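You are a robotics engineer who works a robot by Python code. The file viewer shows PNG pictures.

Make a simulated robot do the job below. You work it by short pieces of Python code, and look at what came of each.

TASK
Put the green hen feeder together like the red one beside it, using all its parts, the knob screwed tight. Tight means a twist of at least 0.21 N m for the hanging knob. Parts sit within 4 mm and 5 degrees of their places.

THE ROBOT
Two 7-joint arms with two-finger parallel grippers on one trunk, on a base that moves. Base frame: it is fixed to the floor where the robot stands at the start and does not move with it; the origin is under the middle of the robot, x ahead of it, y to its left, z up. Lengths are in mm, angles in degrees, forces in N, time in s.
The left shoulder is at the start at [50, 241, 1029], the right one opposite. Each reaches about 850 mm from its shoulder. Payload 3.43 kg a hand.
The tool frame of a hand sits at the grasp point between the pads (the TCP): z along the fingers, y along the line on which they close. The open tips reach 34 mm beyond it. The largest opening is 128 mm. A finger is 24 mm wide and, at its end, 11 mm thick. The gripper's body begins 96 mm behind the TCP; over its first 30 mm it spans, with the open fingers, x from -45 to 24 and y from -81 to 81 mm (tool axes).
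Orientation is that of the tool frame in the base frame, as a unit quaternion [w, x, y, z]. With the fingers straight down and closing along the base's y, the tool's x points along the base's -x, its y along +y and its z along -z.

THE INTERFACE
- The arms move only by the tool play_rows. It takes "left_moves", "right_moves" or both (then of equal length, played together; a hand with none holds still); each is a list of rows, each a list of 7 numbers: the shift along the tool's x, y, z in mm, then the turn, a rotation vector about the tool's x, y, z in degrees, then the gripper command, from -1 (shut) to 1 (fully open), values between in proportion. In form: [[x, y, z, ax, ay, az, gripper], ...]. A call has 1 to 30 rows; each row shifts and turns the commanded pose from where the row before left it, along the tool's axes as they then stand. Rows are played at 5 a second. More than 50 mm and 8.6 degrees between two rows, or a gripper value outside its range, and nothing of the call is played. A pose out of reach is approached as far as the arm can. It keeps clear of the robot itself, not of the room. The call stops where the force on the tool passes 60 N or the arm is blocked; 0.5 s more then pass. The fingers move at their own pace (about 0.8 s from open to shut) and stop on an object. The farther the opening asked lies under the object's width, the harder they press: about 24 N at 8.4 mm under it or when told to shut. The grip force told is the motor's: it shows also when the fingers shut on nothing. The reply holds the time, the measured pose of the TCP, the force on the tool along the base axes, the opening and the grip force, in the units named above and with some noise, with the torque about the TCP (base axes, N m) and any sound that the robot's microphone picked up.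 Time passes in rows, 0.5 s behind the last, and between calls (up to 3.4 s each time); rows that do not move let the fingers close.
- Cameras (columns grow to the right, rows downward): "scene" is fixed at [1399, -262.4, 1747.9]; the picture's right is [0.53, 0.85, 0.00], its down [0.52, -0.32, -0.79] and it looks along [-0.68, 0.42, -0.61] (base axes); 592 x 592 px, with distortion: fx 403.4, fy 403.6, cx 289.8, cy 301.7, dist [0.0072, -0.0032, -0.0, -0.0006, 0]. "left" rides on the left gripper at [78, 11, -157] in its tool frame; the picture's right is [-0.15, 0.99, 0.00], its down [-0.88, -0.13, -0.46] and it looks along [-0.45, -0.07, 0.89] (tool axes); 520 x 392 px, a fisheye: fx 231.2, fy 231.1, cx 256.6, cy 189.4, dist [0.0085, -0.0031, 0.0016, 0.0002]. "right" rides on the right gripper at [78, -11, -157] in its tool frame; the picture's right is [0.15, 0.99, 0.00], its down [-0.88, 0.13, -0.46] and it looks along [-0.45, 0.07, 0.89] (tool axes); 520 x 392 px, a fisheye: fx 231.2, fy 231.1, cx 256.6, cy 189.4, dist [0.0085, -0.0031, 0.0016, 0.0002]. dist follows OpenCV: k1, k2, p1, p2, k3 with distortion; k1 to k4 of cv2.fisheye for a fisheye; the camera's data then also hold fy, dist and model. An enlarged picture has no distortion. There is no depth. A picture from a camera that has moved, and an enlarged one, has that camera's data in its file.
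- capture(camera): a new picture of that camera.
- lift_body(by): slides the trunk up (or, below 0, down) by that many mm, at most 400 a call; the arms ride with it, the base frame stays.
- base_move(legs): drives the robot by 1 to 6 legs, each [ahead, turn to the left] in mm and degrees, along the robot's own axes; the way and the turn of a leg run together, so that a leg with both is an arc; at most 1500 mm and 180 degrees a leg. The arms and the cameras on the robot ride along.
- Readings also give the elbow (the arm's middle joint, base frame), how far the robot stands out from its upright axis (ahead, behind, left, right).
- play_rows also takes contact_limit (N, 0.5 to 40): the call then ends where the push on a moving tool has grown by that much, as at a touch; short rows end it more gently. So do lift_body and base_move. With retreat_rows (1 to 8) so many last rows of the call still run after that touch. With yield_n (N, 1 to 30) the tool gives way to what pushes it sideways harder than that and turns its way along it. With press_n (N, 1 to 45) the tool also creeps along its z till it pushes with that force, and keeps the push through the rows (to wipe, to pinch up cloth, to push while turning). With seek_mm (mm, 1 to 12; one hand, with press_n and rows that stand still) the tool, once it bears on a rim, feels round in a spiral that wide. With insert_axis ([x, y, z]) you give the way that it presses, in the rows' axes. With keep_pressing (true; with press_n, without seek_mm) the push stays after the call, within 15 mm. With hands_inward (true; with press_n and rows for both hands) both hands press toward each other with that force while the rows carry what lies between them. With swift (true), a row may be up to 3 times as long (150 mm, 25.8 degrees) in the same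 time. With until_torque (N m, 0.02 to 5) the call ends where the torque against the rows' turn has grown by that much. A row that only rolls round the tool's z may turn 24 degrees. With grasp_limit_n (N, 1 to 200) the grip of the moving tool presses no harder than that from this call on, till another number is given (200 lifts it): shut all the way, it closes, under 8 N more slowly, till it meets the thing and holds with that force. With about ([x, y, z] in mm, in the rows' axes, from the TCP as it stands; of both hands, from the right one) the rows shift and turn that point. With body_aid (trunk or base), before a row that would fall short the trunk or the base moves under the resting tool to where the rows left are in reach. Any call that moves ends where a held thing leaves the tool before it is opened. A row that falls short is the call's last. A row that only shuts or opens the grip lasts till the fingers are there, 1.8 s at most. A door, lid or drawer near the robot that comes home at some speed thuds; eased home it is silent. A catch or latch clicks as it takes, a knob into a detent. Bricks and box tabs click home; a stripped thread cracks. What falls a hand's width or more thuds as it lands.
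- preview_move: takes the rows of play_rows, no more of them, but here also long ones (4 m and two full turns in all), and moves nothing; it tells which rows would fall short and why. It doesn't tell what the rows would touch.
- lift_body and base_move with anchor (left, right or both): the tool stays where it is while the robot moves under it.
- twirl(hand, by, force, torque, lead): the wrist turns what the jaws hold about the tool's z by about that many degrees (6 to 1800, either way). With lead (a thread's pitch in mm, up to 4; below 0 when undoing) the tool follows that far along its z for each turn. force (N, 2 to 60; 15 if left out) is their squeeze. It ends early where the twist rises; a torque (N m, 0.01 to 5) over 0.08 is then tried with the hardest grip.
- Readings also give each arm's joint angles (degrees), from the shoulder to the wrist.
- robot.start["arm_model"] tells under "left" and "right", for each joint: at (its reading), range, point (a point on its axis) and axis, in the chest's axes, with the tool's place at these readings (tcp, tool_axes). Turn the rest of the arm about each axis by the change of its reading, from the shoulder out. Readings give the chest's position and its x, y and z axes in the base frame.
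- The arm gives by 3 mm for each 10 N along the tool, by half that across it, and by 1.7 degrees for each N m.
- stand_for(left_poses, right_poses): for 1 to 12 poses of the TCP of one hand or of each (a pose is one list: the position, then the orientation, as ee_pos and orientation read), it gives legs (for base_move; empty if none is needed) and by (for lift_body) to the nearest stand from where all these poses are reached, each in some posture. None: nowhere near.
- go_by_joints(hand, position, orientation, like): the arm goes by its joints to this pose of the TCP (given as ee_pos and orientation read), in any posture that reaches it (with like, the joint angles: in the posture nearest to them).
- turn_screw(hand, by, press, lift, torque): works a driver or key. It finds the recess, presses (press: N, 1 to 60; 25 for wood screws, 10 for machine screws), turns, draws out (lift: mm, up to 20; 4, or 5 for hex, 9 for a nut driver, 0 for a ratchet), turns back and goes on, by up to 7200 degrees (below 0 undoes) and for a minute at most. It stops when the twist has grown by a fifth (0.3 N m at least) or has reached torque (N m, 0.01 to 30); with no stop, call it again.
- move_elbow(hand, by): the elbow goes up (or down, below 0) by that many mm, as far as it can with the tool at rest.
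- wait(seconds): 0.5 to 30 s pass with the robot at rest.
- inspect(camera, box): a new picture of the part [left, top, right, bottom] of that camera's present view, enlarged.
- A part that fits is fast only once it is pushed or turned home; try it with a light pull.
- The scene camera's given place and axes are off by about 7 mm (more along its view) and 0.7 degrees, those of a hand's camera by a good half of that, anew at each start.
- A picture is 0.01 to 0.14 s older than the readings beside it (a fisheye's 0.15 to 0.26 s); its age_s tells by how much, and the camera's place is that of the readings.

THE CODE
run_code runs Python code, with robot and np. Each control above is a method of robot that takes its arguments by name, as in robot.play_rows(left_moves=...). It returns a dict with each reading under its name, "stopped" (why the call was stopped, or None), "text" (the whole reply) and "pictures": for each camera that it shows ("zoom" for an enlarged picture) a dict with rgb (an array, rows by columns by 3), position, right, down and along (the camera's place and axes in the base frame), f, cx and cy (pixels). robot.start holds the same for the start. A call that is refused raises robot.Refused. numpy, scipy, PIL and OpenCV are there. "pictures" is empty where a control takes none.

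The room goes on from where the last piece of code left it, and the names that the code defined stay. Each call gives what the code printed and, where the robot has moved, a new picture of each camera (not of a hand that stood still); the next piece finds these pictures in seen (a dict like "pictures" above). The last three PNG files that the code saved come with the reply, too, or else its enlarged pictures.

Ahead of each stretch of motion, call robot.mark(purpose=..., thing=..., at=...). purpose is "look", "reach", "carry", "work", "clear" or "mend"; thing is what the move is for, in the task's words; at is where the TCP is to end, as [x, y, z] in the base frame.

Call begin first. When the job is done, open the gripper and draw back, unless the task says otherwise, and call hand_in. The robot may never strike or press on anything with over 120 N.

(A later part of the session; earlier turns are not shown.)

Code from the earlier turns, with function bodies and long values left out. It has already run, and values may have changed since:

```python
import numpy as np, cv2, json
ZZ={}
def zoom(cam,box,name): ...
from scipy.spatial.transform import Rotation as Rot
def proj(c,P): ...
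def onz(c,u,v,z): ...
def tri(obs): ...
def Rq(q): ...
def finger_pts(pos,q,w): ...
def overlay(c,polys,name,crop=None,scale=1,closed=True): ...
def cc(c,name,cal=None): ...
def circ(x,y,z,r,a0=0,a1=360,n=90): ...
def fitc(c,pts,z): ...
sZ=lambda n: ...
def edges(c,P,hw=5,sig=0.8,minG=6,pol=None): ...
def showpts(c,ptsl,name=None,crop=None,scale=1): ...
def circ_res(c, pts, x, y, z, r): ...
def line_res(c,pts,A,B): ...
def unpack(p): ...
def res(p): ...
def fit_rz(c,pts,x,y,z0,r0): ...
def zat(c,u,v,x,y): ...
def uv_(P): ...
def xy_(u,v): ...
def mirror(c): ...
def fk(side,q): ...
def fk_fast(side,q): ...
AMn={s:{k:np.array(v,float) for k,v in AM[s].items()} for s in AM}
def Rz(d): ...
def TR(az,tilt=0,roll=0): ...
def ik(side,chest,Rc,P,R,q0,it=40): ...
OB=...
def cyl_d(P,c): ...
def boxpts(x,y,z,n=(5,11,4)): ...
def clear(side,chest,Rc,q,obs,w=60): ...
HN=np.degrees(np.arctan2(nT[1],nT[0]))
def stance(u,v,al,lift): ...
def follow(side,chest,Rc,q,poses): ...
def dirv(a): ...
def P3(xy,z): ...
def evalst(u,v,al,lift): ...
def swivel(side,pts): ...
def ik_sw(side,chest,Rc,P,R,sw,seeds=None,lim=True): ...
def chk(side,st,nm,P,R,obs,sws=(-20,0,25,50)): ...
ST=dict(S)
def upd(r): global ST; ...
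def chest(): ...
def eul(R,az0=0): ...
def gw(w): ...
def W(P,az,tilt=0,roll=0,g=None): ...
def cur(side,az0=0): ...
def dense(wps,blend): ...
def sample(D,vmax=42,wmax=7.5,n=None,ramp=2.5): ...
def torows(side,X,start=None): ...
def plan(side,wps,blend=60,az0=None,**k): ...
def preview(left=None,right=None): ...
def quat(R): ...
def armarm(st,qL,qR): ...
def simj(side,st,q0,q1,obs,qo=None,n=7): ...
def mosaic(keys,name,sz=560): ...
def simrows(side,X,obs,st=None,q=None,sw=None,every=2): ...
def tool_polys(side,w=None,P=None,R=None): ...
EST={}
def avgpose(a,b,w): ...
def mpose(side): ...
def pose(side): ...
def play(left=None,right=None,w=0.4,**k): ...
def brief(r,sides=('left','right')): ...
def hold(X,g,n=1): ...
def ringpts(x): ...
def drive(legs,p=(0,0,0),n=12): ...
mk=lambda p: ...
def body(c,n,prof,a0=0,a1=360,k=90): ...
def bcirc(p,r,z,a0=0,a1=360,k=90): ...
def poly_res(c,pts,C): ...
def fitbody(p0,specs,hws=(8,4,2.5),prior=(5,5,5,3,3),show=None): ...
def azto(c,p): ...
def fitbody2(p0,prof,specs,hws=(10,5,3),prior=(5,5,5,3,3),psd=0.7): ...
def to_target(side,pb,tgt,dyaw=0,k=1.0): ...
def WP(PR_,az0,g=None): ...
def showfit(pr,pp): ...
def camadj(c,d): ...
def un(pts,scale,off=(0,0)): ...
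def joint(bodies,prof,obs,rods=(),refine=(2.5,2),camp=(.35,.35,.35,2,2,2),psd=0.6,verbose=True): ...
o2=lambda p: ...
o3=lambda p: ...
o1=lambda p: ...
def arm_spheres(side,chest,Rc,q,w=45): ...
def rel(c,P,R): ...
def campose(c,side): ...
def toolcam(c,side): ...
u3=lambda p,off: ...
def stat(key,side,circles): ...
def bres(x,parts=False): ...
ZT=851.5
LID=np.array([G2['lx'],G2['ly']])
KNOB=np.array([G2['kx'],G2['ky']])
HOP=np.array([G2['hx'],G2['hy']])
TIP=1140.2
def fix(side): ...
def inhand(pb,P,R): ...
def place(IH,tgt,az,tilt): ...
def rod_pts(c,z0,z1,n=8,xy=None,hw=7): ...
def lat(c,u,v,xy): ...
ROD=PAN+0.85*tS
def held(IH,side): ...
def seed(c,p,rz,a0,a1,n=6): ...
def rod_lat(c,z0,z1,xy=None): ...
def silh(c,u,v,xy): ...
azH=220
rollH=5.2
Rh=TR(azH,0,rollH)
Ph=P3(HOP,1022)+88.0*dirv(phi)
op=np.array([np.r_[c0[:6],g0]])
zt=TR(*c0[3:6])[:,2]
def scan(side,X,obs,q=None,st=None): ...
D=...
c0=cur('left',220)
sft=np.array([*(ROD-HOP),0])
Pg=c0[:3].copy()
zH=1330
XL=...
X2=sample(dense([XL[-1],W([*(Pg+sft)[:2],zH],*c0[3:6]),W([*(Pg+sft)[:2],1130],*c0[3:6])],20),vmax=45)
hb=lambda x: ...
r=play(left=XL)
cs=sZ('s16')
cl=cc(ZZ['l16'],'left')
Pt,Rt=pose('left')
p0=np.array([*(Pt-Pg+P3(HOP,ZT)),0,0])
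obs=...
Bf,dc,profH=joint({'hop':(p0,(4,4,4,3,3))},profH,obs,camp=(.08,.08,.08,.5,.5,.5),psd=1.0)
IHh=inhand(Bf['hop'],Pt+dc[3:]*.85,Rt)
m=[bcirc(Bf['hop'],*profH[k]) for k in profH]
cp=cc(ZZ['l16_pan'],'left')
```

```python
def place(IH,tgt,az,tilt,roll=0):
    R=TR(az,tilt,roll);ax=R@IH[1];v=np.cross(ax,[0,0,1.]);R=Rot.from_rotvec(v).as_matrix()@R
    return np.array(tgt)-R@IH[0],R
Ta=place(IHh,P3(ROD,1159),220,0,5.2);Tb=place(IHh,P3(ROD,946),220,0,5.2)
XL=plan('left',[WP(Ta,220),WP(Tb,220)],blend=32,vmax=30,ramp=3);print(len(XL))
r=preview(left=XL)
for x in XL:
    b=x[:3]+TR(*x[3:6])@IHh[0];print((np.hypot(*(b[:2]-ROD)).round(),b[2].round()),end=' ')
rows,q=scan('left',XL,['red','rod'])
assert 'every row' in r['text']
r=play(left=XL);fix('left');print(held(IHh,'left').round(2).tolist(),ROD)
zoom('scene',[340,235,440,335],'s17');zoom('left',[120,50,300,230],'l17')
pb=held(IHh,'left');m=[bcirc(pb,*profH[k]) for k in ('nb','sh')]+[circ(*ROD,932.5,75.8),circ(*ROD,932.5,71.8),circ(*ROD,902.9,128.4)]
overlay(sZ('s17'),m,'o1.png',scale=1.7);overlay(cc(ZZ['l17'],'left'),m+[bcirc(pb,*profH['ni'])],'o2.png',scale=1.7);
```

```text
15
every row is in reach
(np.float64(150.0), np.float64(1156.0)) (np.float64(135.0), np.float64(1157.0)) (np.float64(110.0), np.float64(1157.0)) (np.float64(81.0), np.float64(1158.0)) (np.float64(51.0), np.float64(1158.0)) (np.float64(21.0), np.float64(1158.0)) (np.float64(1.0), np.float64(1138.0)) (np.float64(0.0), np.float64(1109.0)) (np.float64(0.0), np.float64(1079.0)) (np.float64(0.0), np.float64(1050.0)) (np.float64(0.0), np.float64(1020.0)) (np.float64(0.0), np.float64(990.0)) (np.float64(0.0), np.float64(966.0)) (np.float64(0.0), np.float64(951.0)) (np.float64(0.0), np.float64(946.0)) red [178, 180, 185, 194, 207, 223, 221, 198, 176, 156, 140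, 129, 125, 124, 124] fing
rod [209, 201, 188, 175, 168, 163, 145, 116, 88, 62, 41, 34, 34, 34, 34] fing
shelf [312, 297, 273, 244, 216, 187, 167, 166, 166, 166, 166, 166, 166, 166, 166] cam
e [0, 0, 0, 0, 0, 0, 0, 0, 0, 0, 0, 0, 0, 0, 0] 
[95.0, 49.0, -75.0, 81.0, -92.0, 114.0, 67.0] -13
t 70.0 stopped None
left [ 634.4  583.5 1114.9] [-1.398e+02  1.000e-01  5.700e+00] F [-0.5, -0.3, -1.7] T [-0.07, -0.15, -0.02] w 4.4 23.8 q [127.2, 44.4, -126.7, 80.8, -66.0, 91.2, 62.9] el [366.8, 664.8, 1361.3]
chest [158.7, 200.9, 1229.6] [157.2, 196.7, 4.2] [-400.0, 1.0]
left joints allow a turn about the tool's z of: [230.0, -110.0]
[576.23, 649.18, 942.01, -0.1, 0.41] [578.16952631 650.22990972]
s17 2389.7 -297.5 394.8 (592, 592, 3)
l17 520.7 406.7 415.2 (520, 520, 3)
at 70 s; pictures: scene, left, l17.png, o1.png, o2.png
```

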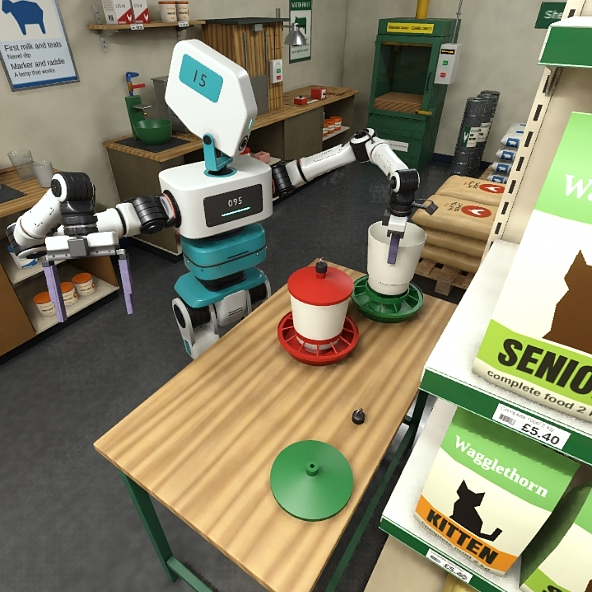

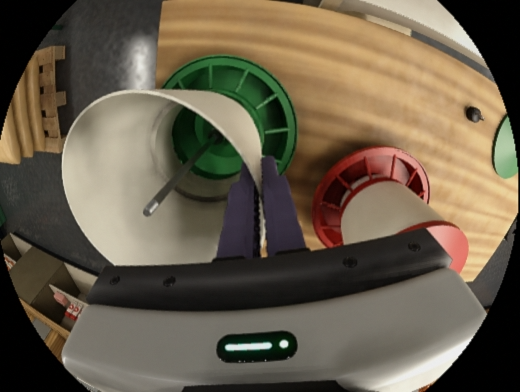

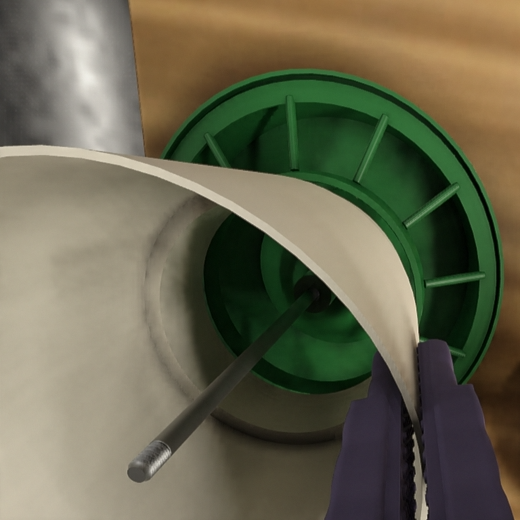

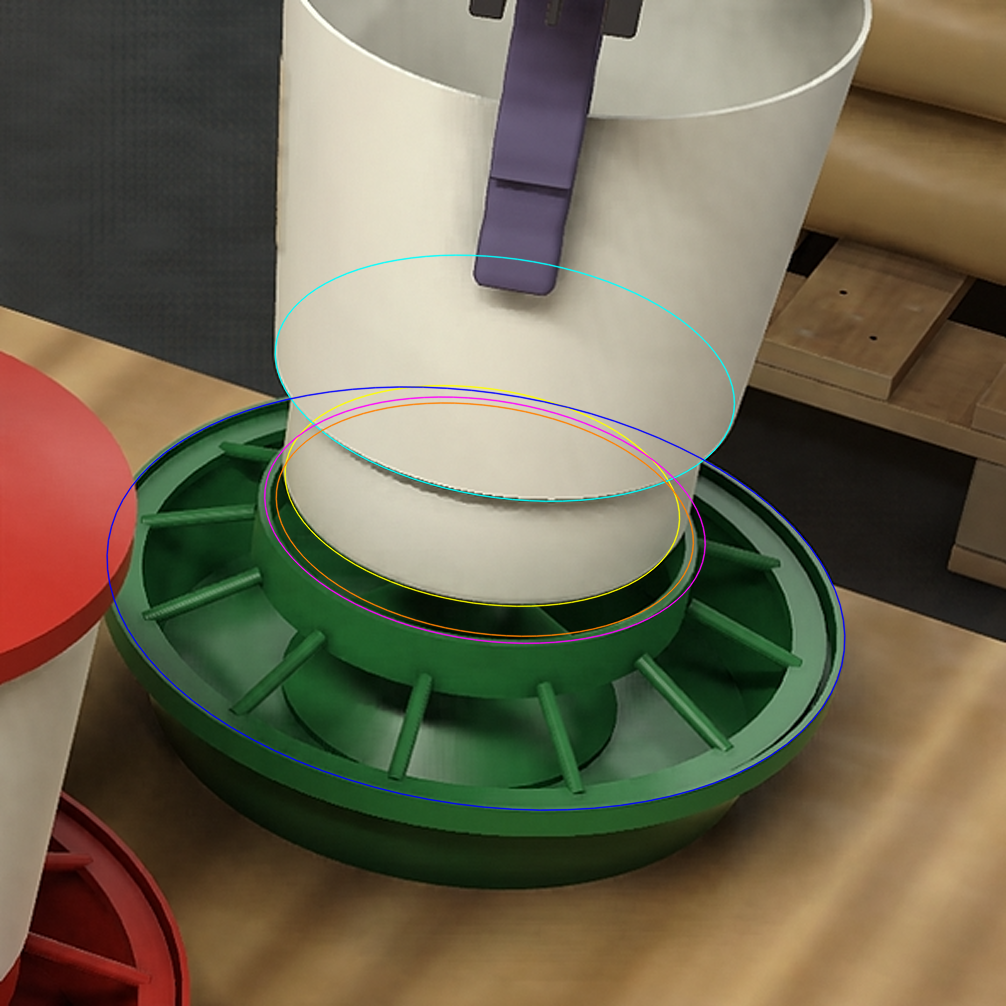

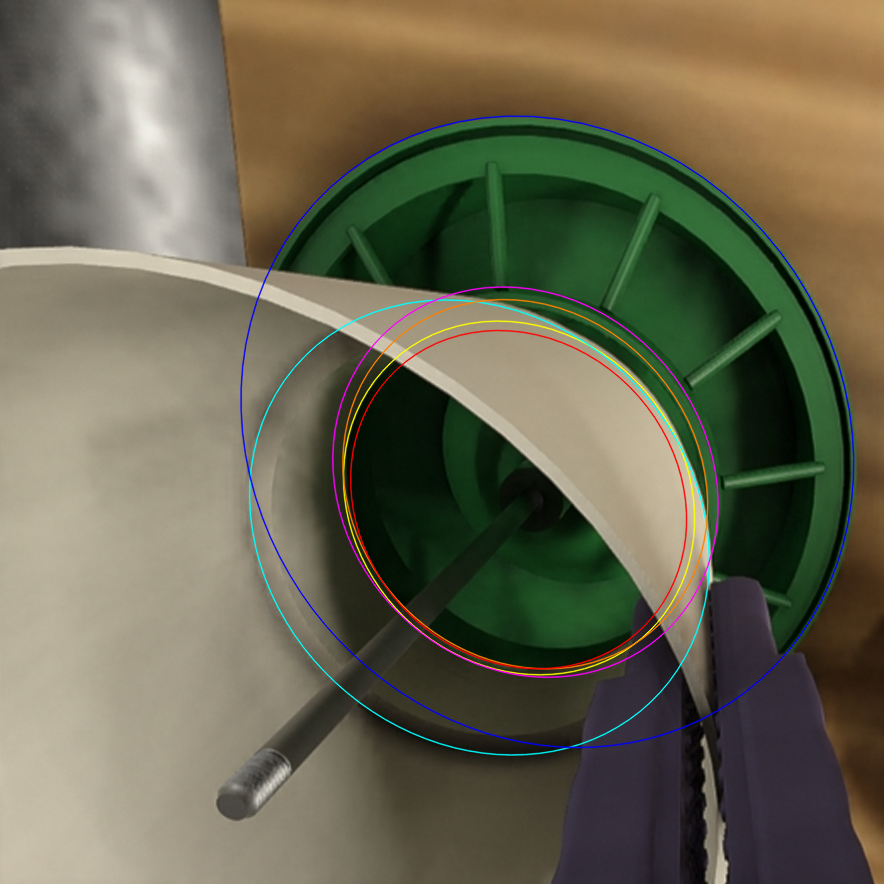

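```python
print(tri([(cc(ZZ['l17'],'left'),138.5,471.5),(cc(ZZ['l16_pan'],'left'),165,239),(sZ('s16'),511,470)]))
c0=cur('left',220)
XL=np.array([c0+[.3,-.2,-d,0,0,0,0] for d in (4,9,15,22,29,36,43,49,54,58,61,64,67)])
r=play(left=XL,contact_limit=5);fix('left');print(held(IHh,'left').round(2).tolist())
zoom('scene',[340,235,440,335],'s18');zoom('left',[120,50,300,230],'l18')
```

```text
(array([ 579.27372204,  649.30355516, 1139.78993621]), [0.6246829881537795, 0.7679724624173634, 0.4972878949214691])
t 73.7 stopped stopped in row 13 (left hand): the force on the tool changed by as much as was asked; the commanded pose now lies on the row's line, as far along as the tool got
left [ 635.1  582.8 1053.3] [-139.8   -0.     5.7] F [-1.0, -0.2, 1.5] T [-0.07, -0.06, 0.02] w 4.4 24.1 q [119.8, 46.7, -125.2, 84.4, -71.1, 85.5, 65.7] el [374.6, 676.2, 1332.9]
chest [158.5, 200.8, 1229.2] [157.2, 196.7, 4.2] [-401.0, 0.0]
left joints allow a turn about the tool's z of: [240.0, -110.0]
stopped in row 13 (left hand): the force on the tool changed by as much as was asked; the commanded pose now lies on the row's line, as far along as the tool got
[577.38, 649.05, 881.62, 0.09, 0.35]
s18 2389.7 -297.5 394.8 (592, 592, 3)
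l18 520.7 406.7 415.2 (520, 520, 3)
at 74 s; pictures: scene, left, s18.png, l18.png
```

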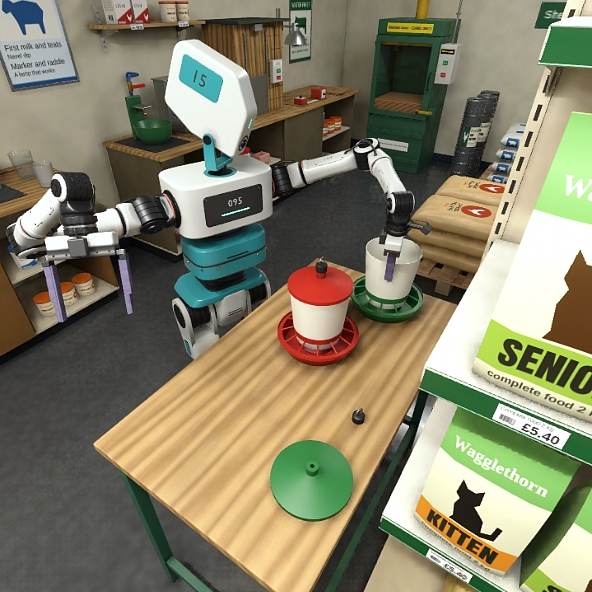

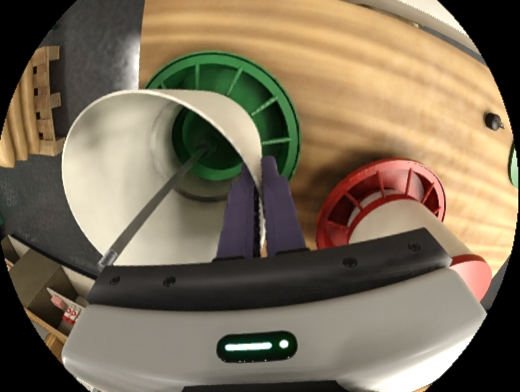

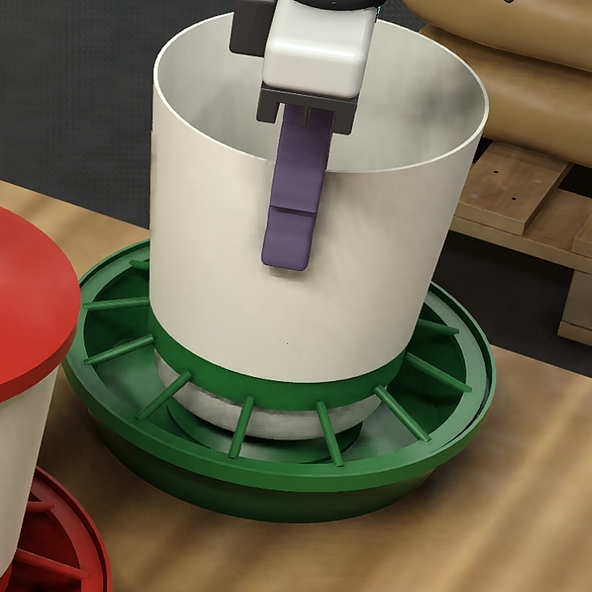

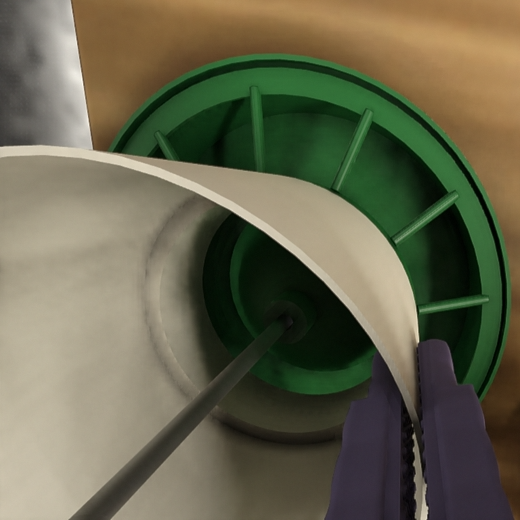

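```python
ROD=np.array([578.4,649.2]);HG=np.array([577.4,649.0])
OB['rod']=[(*ROD,4,847,1141)];OB['hopper']=[(*HG,92,847,1082)];OB['pan']=[(*ROD,130,847,903)]
st=chest();hd=np.degrees(np.arctan2(st[1][1,0],st[1][0,0]));print(hd,uv_(st[0]))
c0=cur('left',220);op=np.array([np.r_[c0[:6],gw(36)]]);zt=TR(*c0[3:6])[:,2]
Pw=st[0]*[1,1,0]+st[1]@[400,175,1245]
D=dense([op[-1],W(c0[:3]-zt*150,*c0[3:6]),W(Pw,hd+360-70,50,0,g=1)],[70])
XL=sample(D,vmax=38,wmax=7.5);print(len(XL));r=preview(left=XL)
rows,qLw=scan('left',XL,['red','hopper','rod'])
hR=HN+39;stR=(st[0].copy(),Rz(hR));print('R shoulder',uv_(stR[0]+stR[1]@[50,-241,0]))
qR=np.array(ST['right_joint angles'],float)
for h in np.linspace(hd,hR,5):
    s=(st[0],Rz(h));print(round(h),clear('left',*s,qLw,['red','hopper','rod']),clear('right',*s,qR,['red']))
p,R,_,_=fk_fast('right',qR);x0=np.array([*(stR[1]@p+stR[0]),*eul(stR[1]@R),1]);print(x0.round())
def seq(wp,q,x0,st,obs):
    for nm,w in wp:
        w=np.r_[w[:6],0];mn={}
        for x in np.linspace(x0,w,13)[1:]:
            q,e=ik('right',*st,x[:3],TR(*x[3:6]),q)
            for k,v in clear('right',*st,q,obs).items(): mn[k]=min(mn.get(k,(1e9,)),v)
            mn['e']=max(mn.get('e',0),round(e))
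        x0=w;print('  ',nm,q.round().astype(int),round(swivel('right',fk_fast('right',q)[2])),mn)
    return q
for azL,tl in ((0,25),(15,20)):
    RL=TR(azL,tl);PL=P3(LID,899)-24*RL[:,2];R2=TR(65,tl);PL2=P3(ROD,1200)-24*R2[:,2]
    print(azL,tl)
    seq([('above',W(PL+[0,0,100],azL,tl)),('lid',W(PL,azL,tl)),('up',W(PL+[-60,80,320],azL+15,tl)),('over',W(PL2,65,tl)),('put',W(PL2-[0,0,80],65,tl)),('up',W(PL2+[0,-20,0],65,tl)),
     ('aboveknob',W(P3(KNOB,1100),30,0)),('knob',W(P3(KNOB,888),30,0)),('up',W(P3(KNOB,1190),30,0)),('over',W(P3(ROD,1190),65,0)),('put',W(P3(ROD,1163),65,0))],qR,x0,stR,['red'])
```

```text
4.433421276761573 [-193.  714. 1229.]
18
every row is in reach
red [103, 116, 118, 118, 118, 116, 114, 112, 111, 111, 109, 100, 92, 86, 81, 79, 78, 78] fing
hopper [-50, -31, 5, 40, 71, 86, 95, 101, 109, 120, 133, 148, 161, 172, 181, 190, 186, 185] fing
rod [28, 37, 41, 45, 53, 70, 89, 109, 129, 150, 169, 167, 158, 153, 152, 157, 164, 166] body
shelf [165, 164, 163, 163, 164, 168, 176, 186, 200, 217, 235, 249, 265, 285, 307, 332, 349, 354] cam
e [0, 0, 0, 0, 0, 0, 0, 0, 0, 0, 0, 0, 0, 0, 0, 0, 0, 0] 
[145.0, 73.0, -119.0, 118.0, -42.0, 60.0, 151.0] -1
R shoulder [  -2.  558. 1229.]
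4 {'red': (78, 'fing'), 'hopper': (185, 'cam'), 'rod': (166, 'cam'), 'shelf': (354, 'body')} {'red': (385, 'upper'), 'shelf': (615, 'fing')}
19 {'red': (164, 'fing'), 'hopper': (143, 'fing'), 'rod': (160, 'fing'), 'shelf': (393, 'body')} {'red': (329, 'upper'), 'shelf': (477, 'fing')}
34 {'red': (240, 'fing'), 'hopper': (145, 'fing'), 'rod': (166, 'fing'), 'shelf': (446, 'fing')} {'red': (223, 'fing'), 'shelf': (365, 'fing')}
49 {'red': (325, 'fing'), 'hopper': (207, 'fing'), 'rod': (252, 'fing'), 'shelf': (519, 'fing')} {'red': (134, 'fing'), 'shelf': (285, 'fing')}
63 {'red': (411, 'fing'), 'hopper': (306, 'fing'), 'rod': (367, 'fing'), 'shelf': (614, 'fing')} {'red': (106, 'fing'), 'shelf': (222, 'fing')}
[ 7.690e+02  3.320e+02  1.224e+03  3.900e+01  2.500e+01 -0.000e+00
  1.000e+00]
0 25
   above [ 137  116 -108   79 -125   87 -156] -31 {'red': (97, 'fing'), 'shelf': (137, 'fing'), 'e': 0}
   lid [ 139  120 -123   76 -125   73 -154] -23 {'red': (153, 'upper'), 'shelf': (137, 'fing'), 'e': 0}
   up [ 106   97  -57   82 -115  115 -160] -43 {'red': (152, 'upper'), 'shelf': (139, 'fing'), 'e': 0}
   over [  90   25  -49   84 -118  114 -137] -33 {'red': (-3, 'upper'), 'shelf': (180, 'fing'), 'e': 0}
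   put [  74   24  -42   92 -129  113 -138] -41 {'red': (-71, 'upper'), 'shelf': (259, 'fing'), 'e': 0}
   up [  91   29  -51   89 -113  114 -134] -30 {'red': (-70, 'upper'), 'shelf': (259, 'fing'), 'e': 0}
   aboveknob [  74   77  -45   61 -109  114 -169] -28 {'red': (7, 'upper'), 'shelf': (104, 'body'), 'e': 0}
   knob [  23   69  -12   61 -113   91 -170] -20 {'red': (89, 'upper'), 'shelf': (104, 'body'), 'e': 0}
   up [ 130   71 -106   49  -96  115 -172] -16 {'red': (92, 'upper'), 'shelf': (104, 'body'), 'e': 0}
   over [ 103   15  -71   46  -97  115 -150] -16 {'red': (48, 'upper'), 'shelf': (116, 'body'), 'e': 0}
   put [  98   16  -66   50 -101  114 -148] -21 {'red': (34, 'upper'), 'shelf': (229, 'body'), 'e': 0}
15 20
   above [  99  110  -91   69  -98   76 -172] -7 {'red': (96, 'fing'), 'shelf': (148, 'fing'), 'e': 0}
   lid [ 103  109 -113   67  -93   59 -172] 7 {'red': (163, 'upper'), 'shelf': (148, 'fing'), 'e': 0}
   up [  46  110  -21   73  -86  100 -172] -14 {'red': (163, 'upper'), 'shelf': (150, 'fing'), 'e': 15}
   over [ -65  147   90   78  -86   93 -135] 2 {'red': (87, 'upper'), 'shelf': (179, 'fing'), 'e': 18}
   put [ -66  146   79   86  -86   81 -130] 12 {'red': (80, 'upper'), 'shelf': (252, 'fing'), 'e': 15}
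   up [ -66  146   93   82  -87   96 -133] 0 {'red': (80, 'upper'), 'shelf': (260, 'fing'), 'e': 0}
   aboveknob [ -66  100   82   61  -94  106 -167] -12 {'red': (72, 'fing'), 'shelf': (104, 'body'), 'e': 0}
   knob [ -66  105   32   61  -66   63 -170] 34 {'red': (128, 'upper'), 'shelf': (104, 'body'), 'e': 0}
   up [ -50  109   74   49  -96  115 -172] -16 {'red': (132, 'upper'), 'shelf': (104, 'body'), 'e': 0}
   over [ -66  147   84   63  -73  100 -143] 4 {'red': (81, 'upper'), 'shelf': (115, 'body'), 'e': 80}
   put [ -66  147   80   65  -72   96 -143] 8 {'red': (80, 'upper'), 'shelf': (204, 'body'), 'e': 80}
at 74 s; pictures: scene
```

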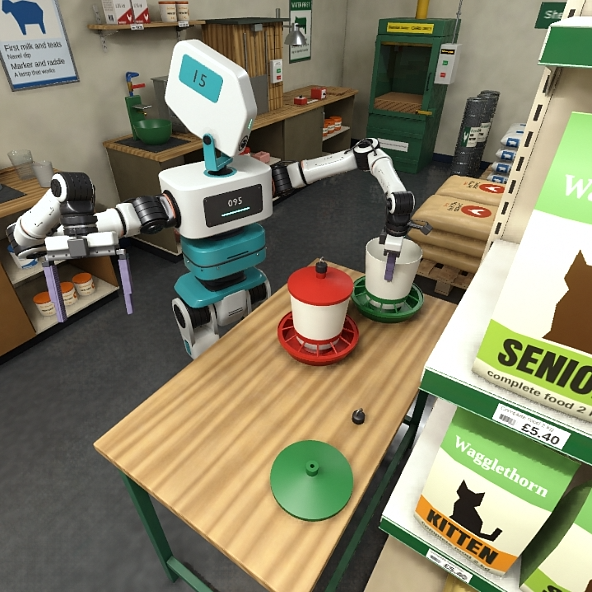

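```python
WJ=np.ones(7)
def ik(side,chest,Rc,P,R,q0,it=40):
    q=np.array(q0,float);lo,hi=AMn[side]['range'].T
    Pl=Rc.T@(np.array(P)-chest);Rl=Rc.T@R
    for k in range(it):
        p,Rr,pts,axs=fk_fast(side,q)
        e=np.concatenate([Pl-p,300*Rot.from_matrix(Rl@Rr.T).as_rotvec()]);n=np.linalg.norm(e)
        if n<0.3: break
        J=np.vstack([np.cross(axs,p-pts).T,300*axs.T]);e=e*min(1,25/n);w=WJ.copy()
        for _ in range(4):
            dq=np.degrees(w*(J.T@np.linalg.solve((J*w)@J.T+100*np.eye(6),e)))
            bad=((q+dq>hi)&(dq>0)|(q+dq<lo)&(dq<0))&(w>0)
            if not bad.any(): break
            w[bad]=0
        q=np.clip(q+dq,lo,hi)
    return q,n
Xt=sample(dense([W([511.7,490,1329.1],220,0,5.1,g=-1),WP(Ta,220),WP(Tb,220)],32),vmax=30)
q=np.array([152.2,39.4,-116.4,85.7,-46.6,115,78.2])
for x in Xt: q,e=ik('left',*st,x[:3],TR(*x[3:6]),q)
print(q.round(),'real [127.2,44.4,-126.7,80.8,-66,91.2,62.9]',swivel('left',fk_fast('left',q)[2]),swivel('left',fk_fast('left',[127.2,44.4,-126.7,80.8,-66,91.2,62.9])[2]))
q=np.array([121.4,93.0,-96.7,105.4,-71.9,79.4,-19.8])
for x in np.linspace(W([565,659,1164],149.3,-37,g=0),W([564,657,941],149.3,-37,g=0),10): q,e=ik('left',*st,x[:3],TR(*x[3:6]),q)
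print(q.round(),'real [98.2,95.9,-115.5,107.6,-75.7,40.4,-33.9]')
rows,qLw=scan('left',XL,['red','hopper','rod'])
print(ST['right_joint angles'],swivel('right',fk_fast('right',qR)[2]))
for a1 in (0,10):
  s1=(st[0].copy(),Rz(HN+a1));p,R,_,_=fk_fast('right',qR);x0=np.array([*(s1[1]@p+s1[0]),*eul(s1[1]@R),1])
  for azL,tl in ((5,35),(10,30)):
    RL=TR(azL,tl);PL=P3(LID,899)-24*RL[:,2];R2=TR(65,tl);PL2=P3(ROD,1205)-24*R2[:,2];print(a1,azL,tl)
    Pc=s1[1]@stR[1].T@(PL2-st[0]*[1,1,0])+st[0]*[1,1,0]+[0,0,25]
    q=seq([('above',W(PL+[0,0,100],azL,tl)),('lid',W(PL,azL,tl)),('up',W(PL+[-20,20,200],azL,tl)),('carry',W(Pc,65-39+a1,tl))],qR,x0,s1,['red'])
    print('   carry',Pc.round(),uv_(Pc))
    q=seq([('put',W(PL2-[0,0,85],65,tl)),('up',W(PL2+[0,-20,10],65,tl)),('aboveknob',W(P3(KNOB,1130),10,0)),('knob',W(P3(KNOB,888),10,0)),('up',W(P3(KNOB,1200),20,0)),('over',W(P3(ROD,1200),65,0)),('put',W(P3(ROD,1163),65,0))],q,W(PL2+[0,0,25],65,tl,g=0),stR,['red'])
```

```text
[ 132.   42. -135.   81.  -61.   87.   61.] real [127.2,44.4,-126.7,80.8,-66,91.2,62.9] 29.93074780709912 23.128718980064647
[ 104.   96. -122.  108.  -77.   41.  -33.] real [98.2,95.9,-115.5,107.6,-75.7,40.4,-33.9]
red [103, 116, 118, 118, 118, 116, 114, 112, 111, 111, 109, 100, 92, 86, 81, 79, 78, 78] fing
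hopper [-50, -31, 5, 40, 71, 86, 95, 102, 109, 120, 133, 148, 161, 172, 181, 190, 186, 185] fing
rod [28, 37, 41, 45, 53, 70, 89, 109, 129, 150, 169, 167, 158, 153, 152, 157, 164, 166] body
shelf [165, 164, 163, 163, 164, 168, 176, 186, 200, 217, 235, 249, 265, 285, 307, 332, 349, 354] cam
e [0, 0, 0, 0, 0, 0, 0, 0, 0, 0, 0, 0, 0, 0, 0, 0, 0, 0] 
[146.0, 73.0, -120.0, 118.0, -42.0, 60.0, 151.0] -1
[139.1, 85.6, -99.8, 109.7, -92.3, 108.6, -135.2] -22.970081602644715
0 5 35
   above [ 100   50 -113   62  -98   50 -142] 16 {'red': (228, 'body'), 'shelf': (140, 'fing'), 'e': 0}
   lid [  89   47 -115   57 -100   39 -138] 23 {'red': (227, 'body'), 'shelf': (140, 'fing'), 'e': 0}
   up [ 111   50 -111   67  -97   63 -141] 11 {'red': (217, 'body'), 'shelf': (141, 'fing'), 'e': 0}
   carry [ 127   37 -102   93  -88   79 -126] 14 {'red': (117, 'fing'), 'shelf': (159, 'fing'), 'e': 0}
   carry [ 755.  279. 1250.] [ 383.  539. 1250.]
   put [ 119   40 -108  104 -100   69 -116] 16 {'red': (96, 'upper'), 'shelf': (259, 'fing'), 'e': 0}
   up [ 128   41 -103   99  -89   78 -123] 13 {'red': (99, 'upper'), 'shelf': (259, 'fing'), 'e': 0}
   aboveknob [ 131   77 -115   58  -91  107 -148] -9 {'red': (91, 'fing'), 'shelf': (102, 'body'), 'e': 0}
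   knob [ 101   78 -128   61  -74   68 -148] 25 {'red': (124, 'upper'), 'shelf': (102, 'body'), 'e': 0}
   up [ 136   69 -114   47  -92  114 -162] -12 {'red': (129, 'upper'), 'shelf': (102, 'body'), 'e': 0}
   over [ 116   14 -103   44  -68  104 -153] 16 {'red': (95, 'upper'), 'shelf': (118, 'body'), 'e': 0}
   put [ 113   17 -104   50  -69   99 -150] 16 {'red': (85, 'upper'), 'shelf': (229, 'body'), 'e': 0}
0 10 30
   above [  99   47 -111   53  -88   54 -157] 15 {'red': (237, 'body'), 'shelf': (143, 'fing'), 'e': 0}
   lid [  88   44 -111   48  -88   44 -157] 20 {'red': (239, 'body'), 'shelf': (143, 'fing'), 'e': 0}
   up [ 110   47 -110   58  -89   66 -154] 11 {'red': (230, 'body'), 'shelf': (144, 'fing'), 'e': 0}
   carry [ 127   34 -102   87  -83   81 -130] 15 {'red': (117, 'fing'), 'shelf': (162, 'fing'), 'e': 0}
   carry [ 756.  280. 1251.] [ 385.  539. 1251.]
   put [ 119   38 -108   98  -93   71 -121] 17 {'red': (96, 'upper'), 'shelf': (259, 'fing'), 'e': 0}
   up [ 128   38 -103   93  -84   81 -127] 14 {'red': (99, 'upper'), 'shelf': (259, 'fing'), 'e': 0}
   aboveknob [ 132   77 -117   58  -90  106 -148] -8 {'red': (90, 'fing'), 'shelf': (102, 'body'), 'e': 0}
   knob [ 102   78 -130   61  -73   68 -148] 25 {'red': (124, 'upper'), 'shelf': (102, 'body'), 'e': 0}
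   up [ 136   69 -115   47  -91  114 -162] -12 {'red': (130, 'upper'), 'shelf': (102, 'body'), 'e': 0}
   over [ 116   14 -104   44  -67  103 -153] 17 {'red': (97, 'upper'), 'shelf': (118, 'body'), 'e': 0}
   put [ 114   17 -105   50  -68   99 -150] 17 {'red': (86, 'upper'), 'shelf': (229, 'body'), 'e': 0}
10 5 35
   above [ 108   69 -119   74 -104   52 -137] 13 {'red': (212, 'body'), 'shelf': (140, 'fing'), 'e': 0}
   lid [  95   65 -122   70 -106   38 -130] 24 {'red': (227, 'body'), 'shelf': (140, 'fing'), 'e': 0}
   up [ 119   68 -115   79 -103   67 -138] 5 {'red': (217, 'body'), 'shelf': (140, 'fing'), 'e': 0}
   carry [ 127   37 -102   93  -88   78 -126] 14 {'red': (114, 'fing'), 'shelf': (158, 'fing'), 'e': 0}
   carry [ 732.  381. 1250.] [ 404.  642. 1250.]
   put [ 119   40 -108  104 -100   69 -115] 16 {'red': (97, 'upper'), 'shelf': (259, 'fing'), 'e': 0}
   up [ 128   41 -103   99  -89   78 -123] 14 {'red': (99, 'upper'), 'shelf': (259, 'fing'), 'e': 0}
   aboveknob [ 131   77 -116   58  -90  107 -148] -9 {'red': (91, 'fing'), 'shelf': (102, 'body'), 'e': 0}
   knob [ 102   78 -129   61  -74   68 -148] 25 {'red': (124, 'upper'), 'shelf': (102, 'body'), 'e': 0}
   up [ 136   69 -114   47  -92  114 -162] -12 {'red': (129, 'upper'), 'shelf': (102, 'body'), 'e': 0}
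   over [ 116   14 -104   44  -68  103 -153] 16 {'red': (96, 'upper'), 'shelf': (118, 'body'), 'e': 0}
   put [ 113   17 -104   50  -68   99 -150] 16 {'red': (85, 'upper'), 'shelf': (229, 'body'), 'e': 0}
10 10 30
   above [ 107   66 -117   67  -93   55 -152] 13 {'red': (217, 'body'), 'shelf': (143, 'fing'), 'e': 0}
   lid [  94   63 -119   63  -92   41 -149] 23 {'red': (239, 'body'), 'shelf': (143, 'fing'), 'e': 0}
   up [ 118   66 -114   71  -94   69 -150] 5 {'red': (230, 'body'), 'shelf': (144, 'fing'), 'e': 0}
   carry [ 127   34 -103   87  -83   81 -130] 15 {'red': (113, 'fing'), 'shelf': (161, 'fing'), 'e': 0}
   carry [ 733.  382. 1251.] [ 406.  642. 1251.]
   put [ 119   38 -108   98  -93   71 -121] 17 {'red': (97, 'upper'), 'shelf': (259, 'fing'), 'e': 0}
   up [ 128   38 -103   93  -84   81 -127] 14 {'red': (99, 'upper'), 'shelf': (259, 'fing'), 'e': 0}
   aboveknob [ 132   77 -117   58  -90  106 -148] -8 {'red': (90, 'fing'), 'shelf': (102, 'body'), 'e': 0}
   knob [ 102   78 -130   61  -73   67 -148] 26 {'red': (124, 'upper'), 'shelf': (102, 'body'), 'e': 0}
   up [ 136   69 -116   47  -91  114 -162] -11 {'red': (130, 'upper'), 'shelf': (102, 'body'), 'e': 0}
   over [ 116   14 -105   44  -67  103 -153] 17 {'red': (97, 'upper'), 'shelf': (118, 'body'), 'e': 0}
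   put [ 114   17 -105   50  -68   99 -150] 17 {'red': (86, 'upper'), 'shelf': (229, 'body'), 'e': 0}
at 74 s; pictures: none, as the robot has not moved
```

```python
robot.mark(purpose='clear',thing='white hopper',at=Pw.round().tolist())
r=play(left=op)
r=play(left=XL)
azL,tl=5,30;RL=TR(azL,tl);PL=P3(LID,900)-24*RL[:,2]
robot.mark(purpose='reach',thing='green lid',at=PL.round().tolist())
r=upd(robot.base_move(legs=[[0,25]]));EST.clear();brief(r);fix('right');fix('left')
zoom('scene',[340,215,450,325],'s19')
c=sZ('s19');overlay(c,[circ(*HG,1081,92),circ(*ROD,902.9,128.4),np.array([[*ROD,1080],[*ROD,TIP]])],'o1.png',scale=1.7);
```

```text
t 74.5 stopped None
left [ 635.1  582.8 1053.3] [-139.8   -0.     5.7] F [-0.3, 0.1, 0.4] T [0.01, 0.01, 0.02] w 36.5 0.2 q [119.9, 46.7, -125.2, 84.4, -71.1, 85.5, 65.7] el [374.6, 676.2, 1332.9]
chest [158.6, 200.8, 1229.2] [157.2, 196.7, 4.2] [-401.0, 0.0]
left joints allow a turn about the tool's z of: [240.0, -110.0]
t 78.5 stopped None
left [ 541.8  406.  1243.6] [-65.6  50.4  -0.2] F [-0.4, -0.4, 0.4] T [0.0, 0.04, -0.01] w 126.2 0.0 q [145.1, 73.9, -118.4, 118.7, -42.8, 59.7, 151.0] el [234.4, 743.3, 1308.3]
chest [158.7, 200.8, 1229.5] [157.2, 196.7, 4.2] [-401.0, 0.0]
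left joints allow a turn about the tool's z of: [330.0, -20.0]
t 80.2 stopped None
left [ 425.5  541.3 1244.7] [-42.1  50.2  -0. ] F [0.2, -0.5, -0.8] T [0.01, 0.04, 0.0] w 126.2 0.1 q [145.1, 73.9, -118.3, 118.7, -42.8, 59.7, 151.0] el [10.1, 727.4, 1308.2]
right [ 735.5  -44.2 1224.2] [ 3.5 25.1 -0. ] F [-0.3, 0.1, -0.2] T [0.01, 0.0, 0.03] w 128.1 0.1 q [139.0, 85.6, -99.7, 109.6, -92.3, 108.6, -135.2] el [490.4, -245.6, 1259.0]
chest [159.0, 200.0, 1229.6] [159.5, 200.1, 28.0] [-401.0, 0.0]

s19 2171.8 -270.4 466.5 (592, 592, 3)
at 80 s; pictures: scene, right, left, s19.png, o1.png
```

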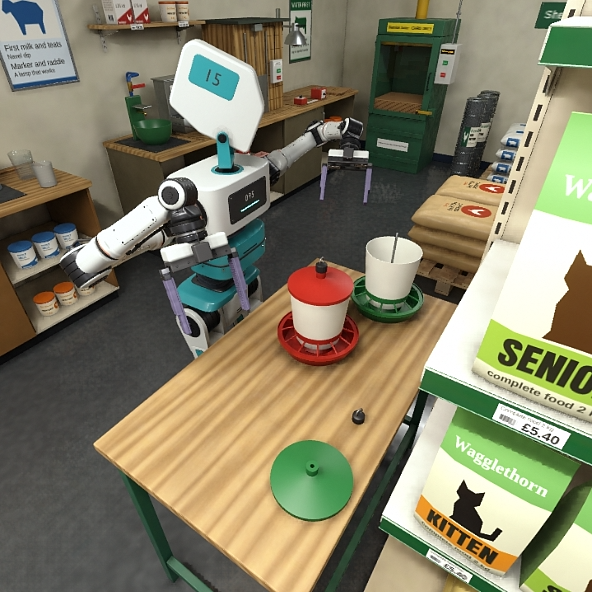

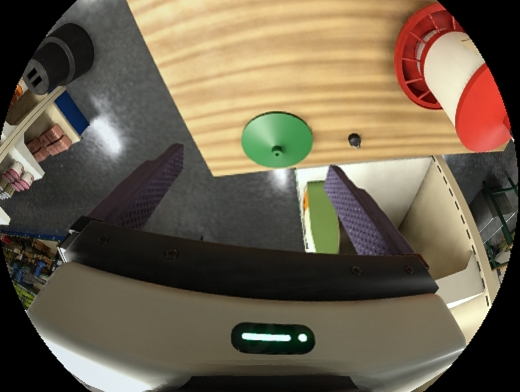

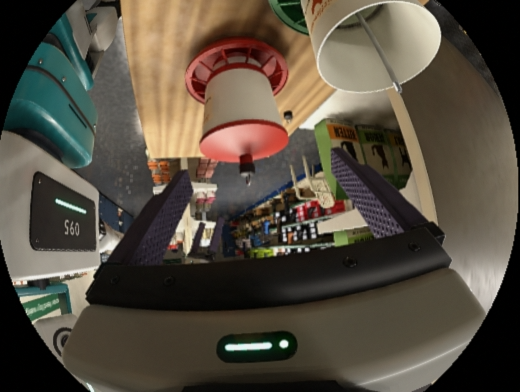

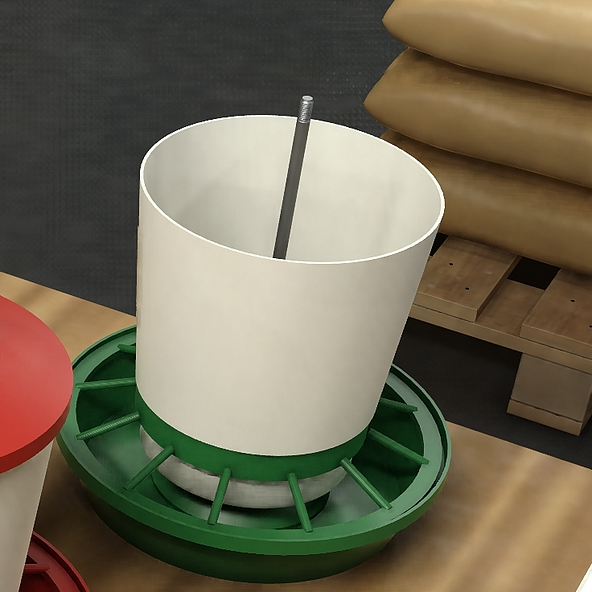

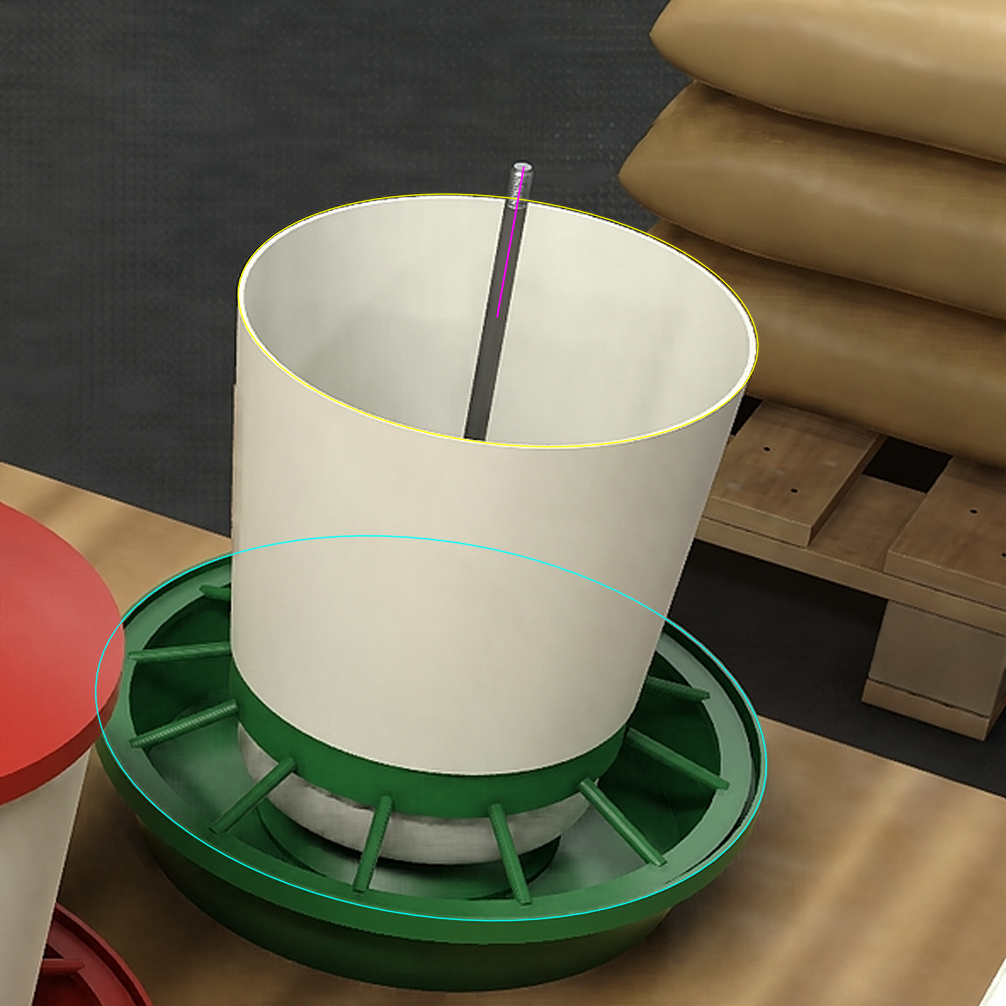

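```python
zoom('right',[235,100,325,180],'r19_lid');zoom('right',[340,125,372,157],'r19_knob');zoom('left',[370,60,420,110],'l19_rod')
a=overlay(cc(ZZ['r19_lid'],'right'),[circ(*LID,ZT+11,95.5),circ(*LID,905.5,14)],None);b=overlay(cc(ZZ['r19_knob'],'right'),[circ(*KNOB,ZT,16.2),circ(*KNOB,ZT+20,16.2)],None)
mosaic([a,b,overlay(cc(ZZ['l19_rod'],'left'),[np.array([[*ROD,1080],[*ROD,TIP]])],None)],'o1.png',520)
PL=P3(LID,902)-24*RL[:,2]
XR=plan('right',[W(PL+[-45,-12,130],azL,tl,g=gw(52)),W(PL+[0,0,12],azL,tl,g=gw(46))],blend=70,vmax=40,ramp=3.5);print(len(XR))
r=preview(right=XR);assert 'every row' in r['text'];rows,q=scan('right',XR,['red'])
r=play(right=XR);fix('right');print(cur('right').round(2).tolist(),PL)
zoom('right',[190,100,340,240],'r20');zoom('scene',[280,430,345,495],'s20')
m=[circ(*LID,ZT+11,95.5),circ(*LID,905.5,14),circ(*LID,885,14)]+tool_polys('right')
mosaic([overlay(cc(ZZ['r20'],'right'),m,None),overlay(sZ('s20'),m,None)],'o2.png',592)
```

```text
r19_lid 1238.2 122.3 545.1 (520, 520, 3)
r19_knob 1939.8 -651.2 706.2 (520, 520, 3)
l19_rod 1228.4 -684.8 977.1 (520, 520, 3)
14
every row is in reach
red [266, 263, 259, 250, 238, 229, 226, 226, 225, 224, 226, 231, 235, 236] body
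shelf [398, 385, 364, 335, 305, 275, 245, 217, 193, 173, 157, 148, 142, 140] fing
e [0, 0, 0, 0, 0, 0, 0, 0, 0, 0, 0, 0, 0, 0] 
[92.0, 52.0, -115.0, 57.0, -93.0, 46.0, -144.0] 21
t 83.7 stopped None
right [980.5  47.1 936.7] [ 4.8 29.9  0.1] F [0.4, -0.5, -0.8] T [0.02, 0.02, -0.01] w 46.8 0.0 q [91.4, 51.8, -113.4, 57.2, -94.9, 46.1, -143.7] el [608.1, -94.4, 1226.4]
chest [159.7, 200.6, 1233.0] [159.5, 200.1, 28.0] [-401.0, 0.0]
right joints allow a turn about the tool's z of: [310.0, -20.0]
[981.64, 46.45, 937.56, 4.79, 30.05, 0.13, -0.28] [982.14566362  46.15413109 922.78460969]
r20 732.6 228.6 330.8 (520, 520, 3)
s20 3673.8 88.9 -1166.2 (592, 592, 3)
at 84 s; pictures: scene, right, r20.png, s20.png, o2.png
```

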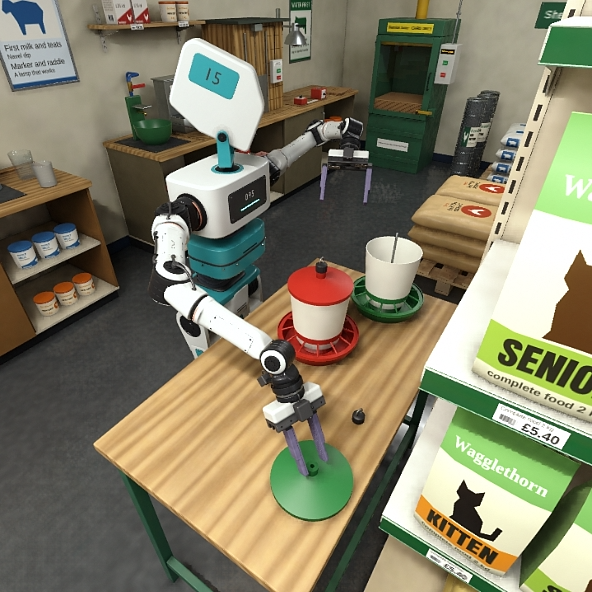

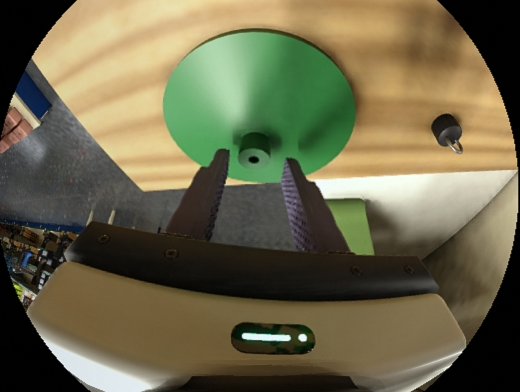

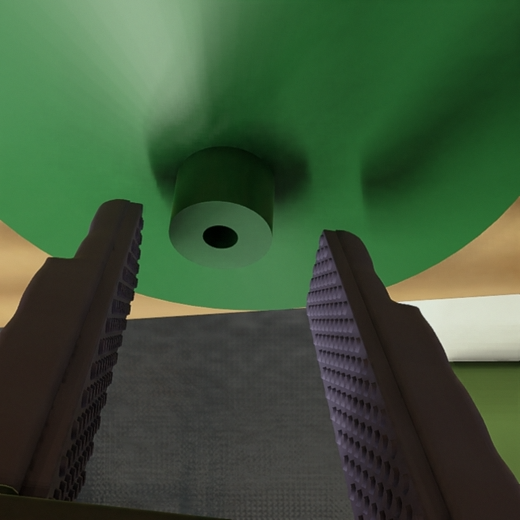

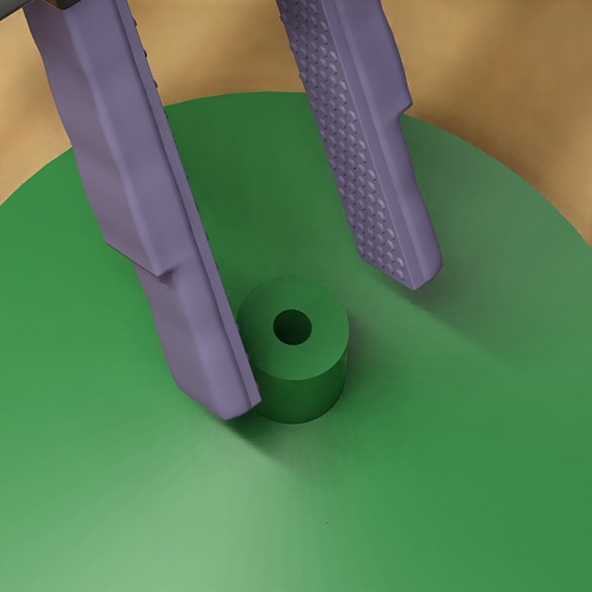

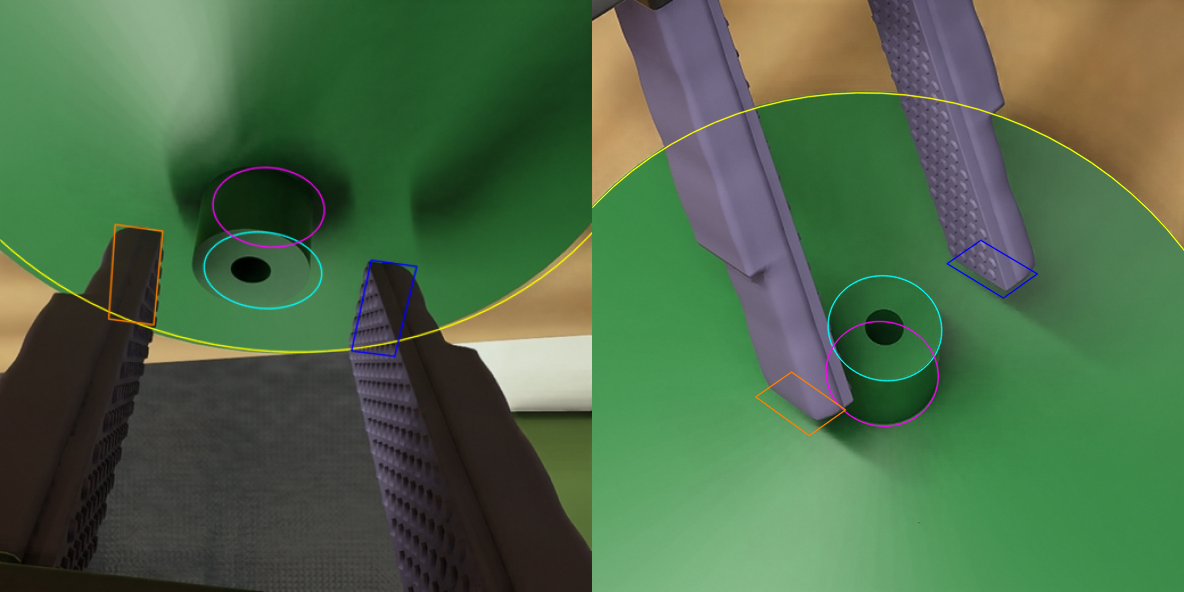

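```python
Bl=onz(cc(ZZ['r20'],'right'),220.5,236.5,905.5);print(Bl)
PL=P3(Bl,902)-24*RL[:,2]
XG=plan('right',[W(PL,azL,tl,g=gw(42))],vmax=10);XG=hold(hold(XG,gw(42)),-1)
r=play(right=XG);fix('right');print(cur('right').round(2).tolist(),PL)
zoom('right',[150,30,370,215],'r21');zoom('scene',[262,430,362,530],'s21')
```

```text
[993.88053426  44.43588537 905.5       ]
t 85.5 stopped None
right [982.2  41.5 920.8] [ 5.2 29.8 -0. ] F [-0.4, -0.5, 0.5] T [-0.01, -0.05, -0.06] w 25.5 24.0 q [89.1, 51.6, -113.0, 55.7, -94.1, 44.1, -145.3] el [608.0, -93.3, 1222.8]
chest [159.7, 200.6, 1233.0] [159.5, 200.1, 28.0] [-401.0, 0.0]
right joints allow a turn about the tool's z of: [320.0, -20.0]
[982.47, 44.13, 921.03, 5.32, 29.95, 0.05, -1.0] [981.92619788  43.39001645 922.78460969]
r21 415.3 250.1 424.4 (520, 520, 3)
s21 2389.7 164.5 -758.4 (592, 592, 3)
at 86 s; pictures: scene, right, r21.png, s21.png
```

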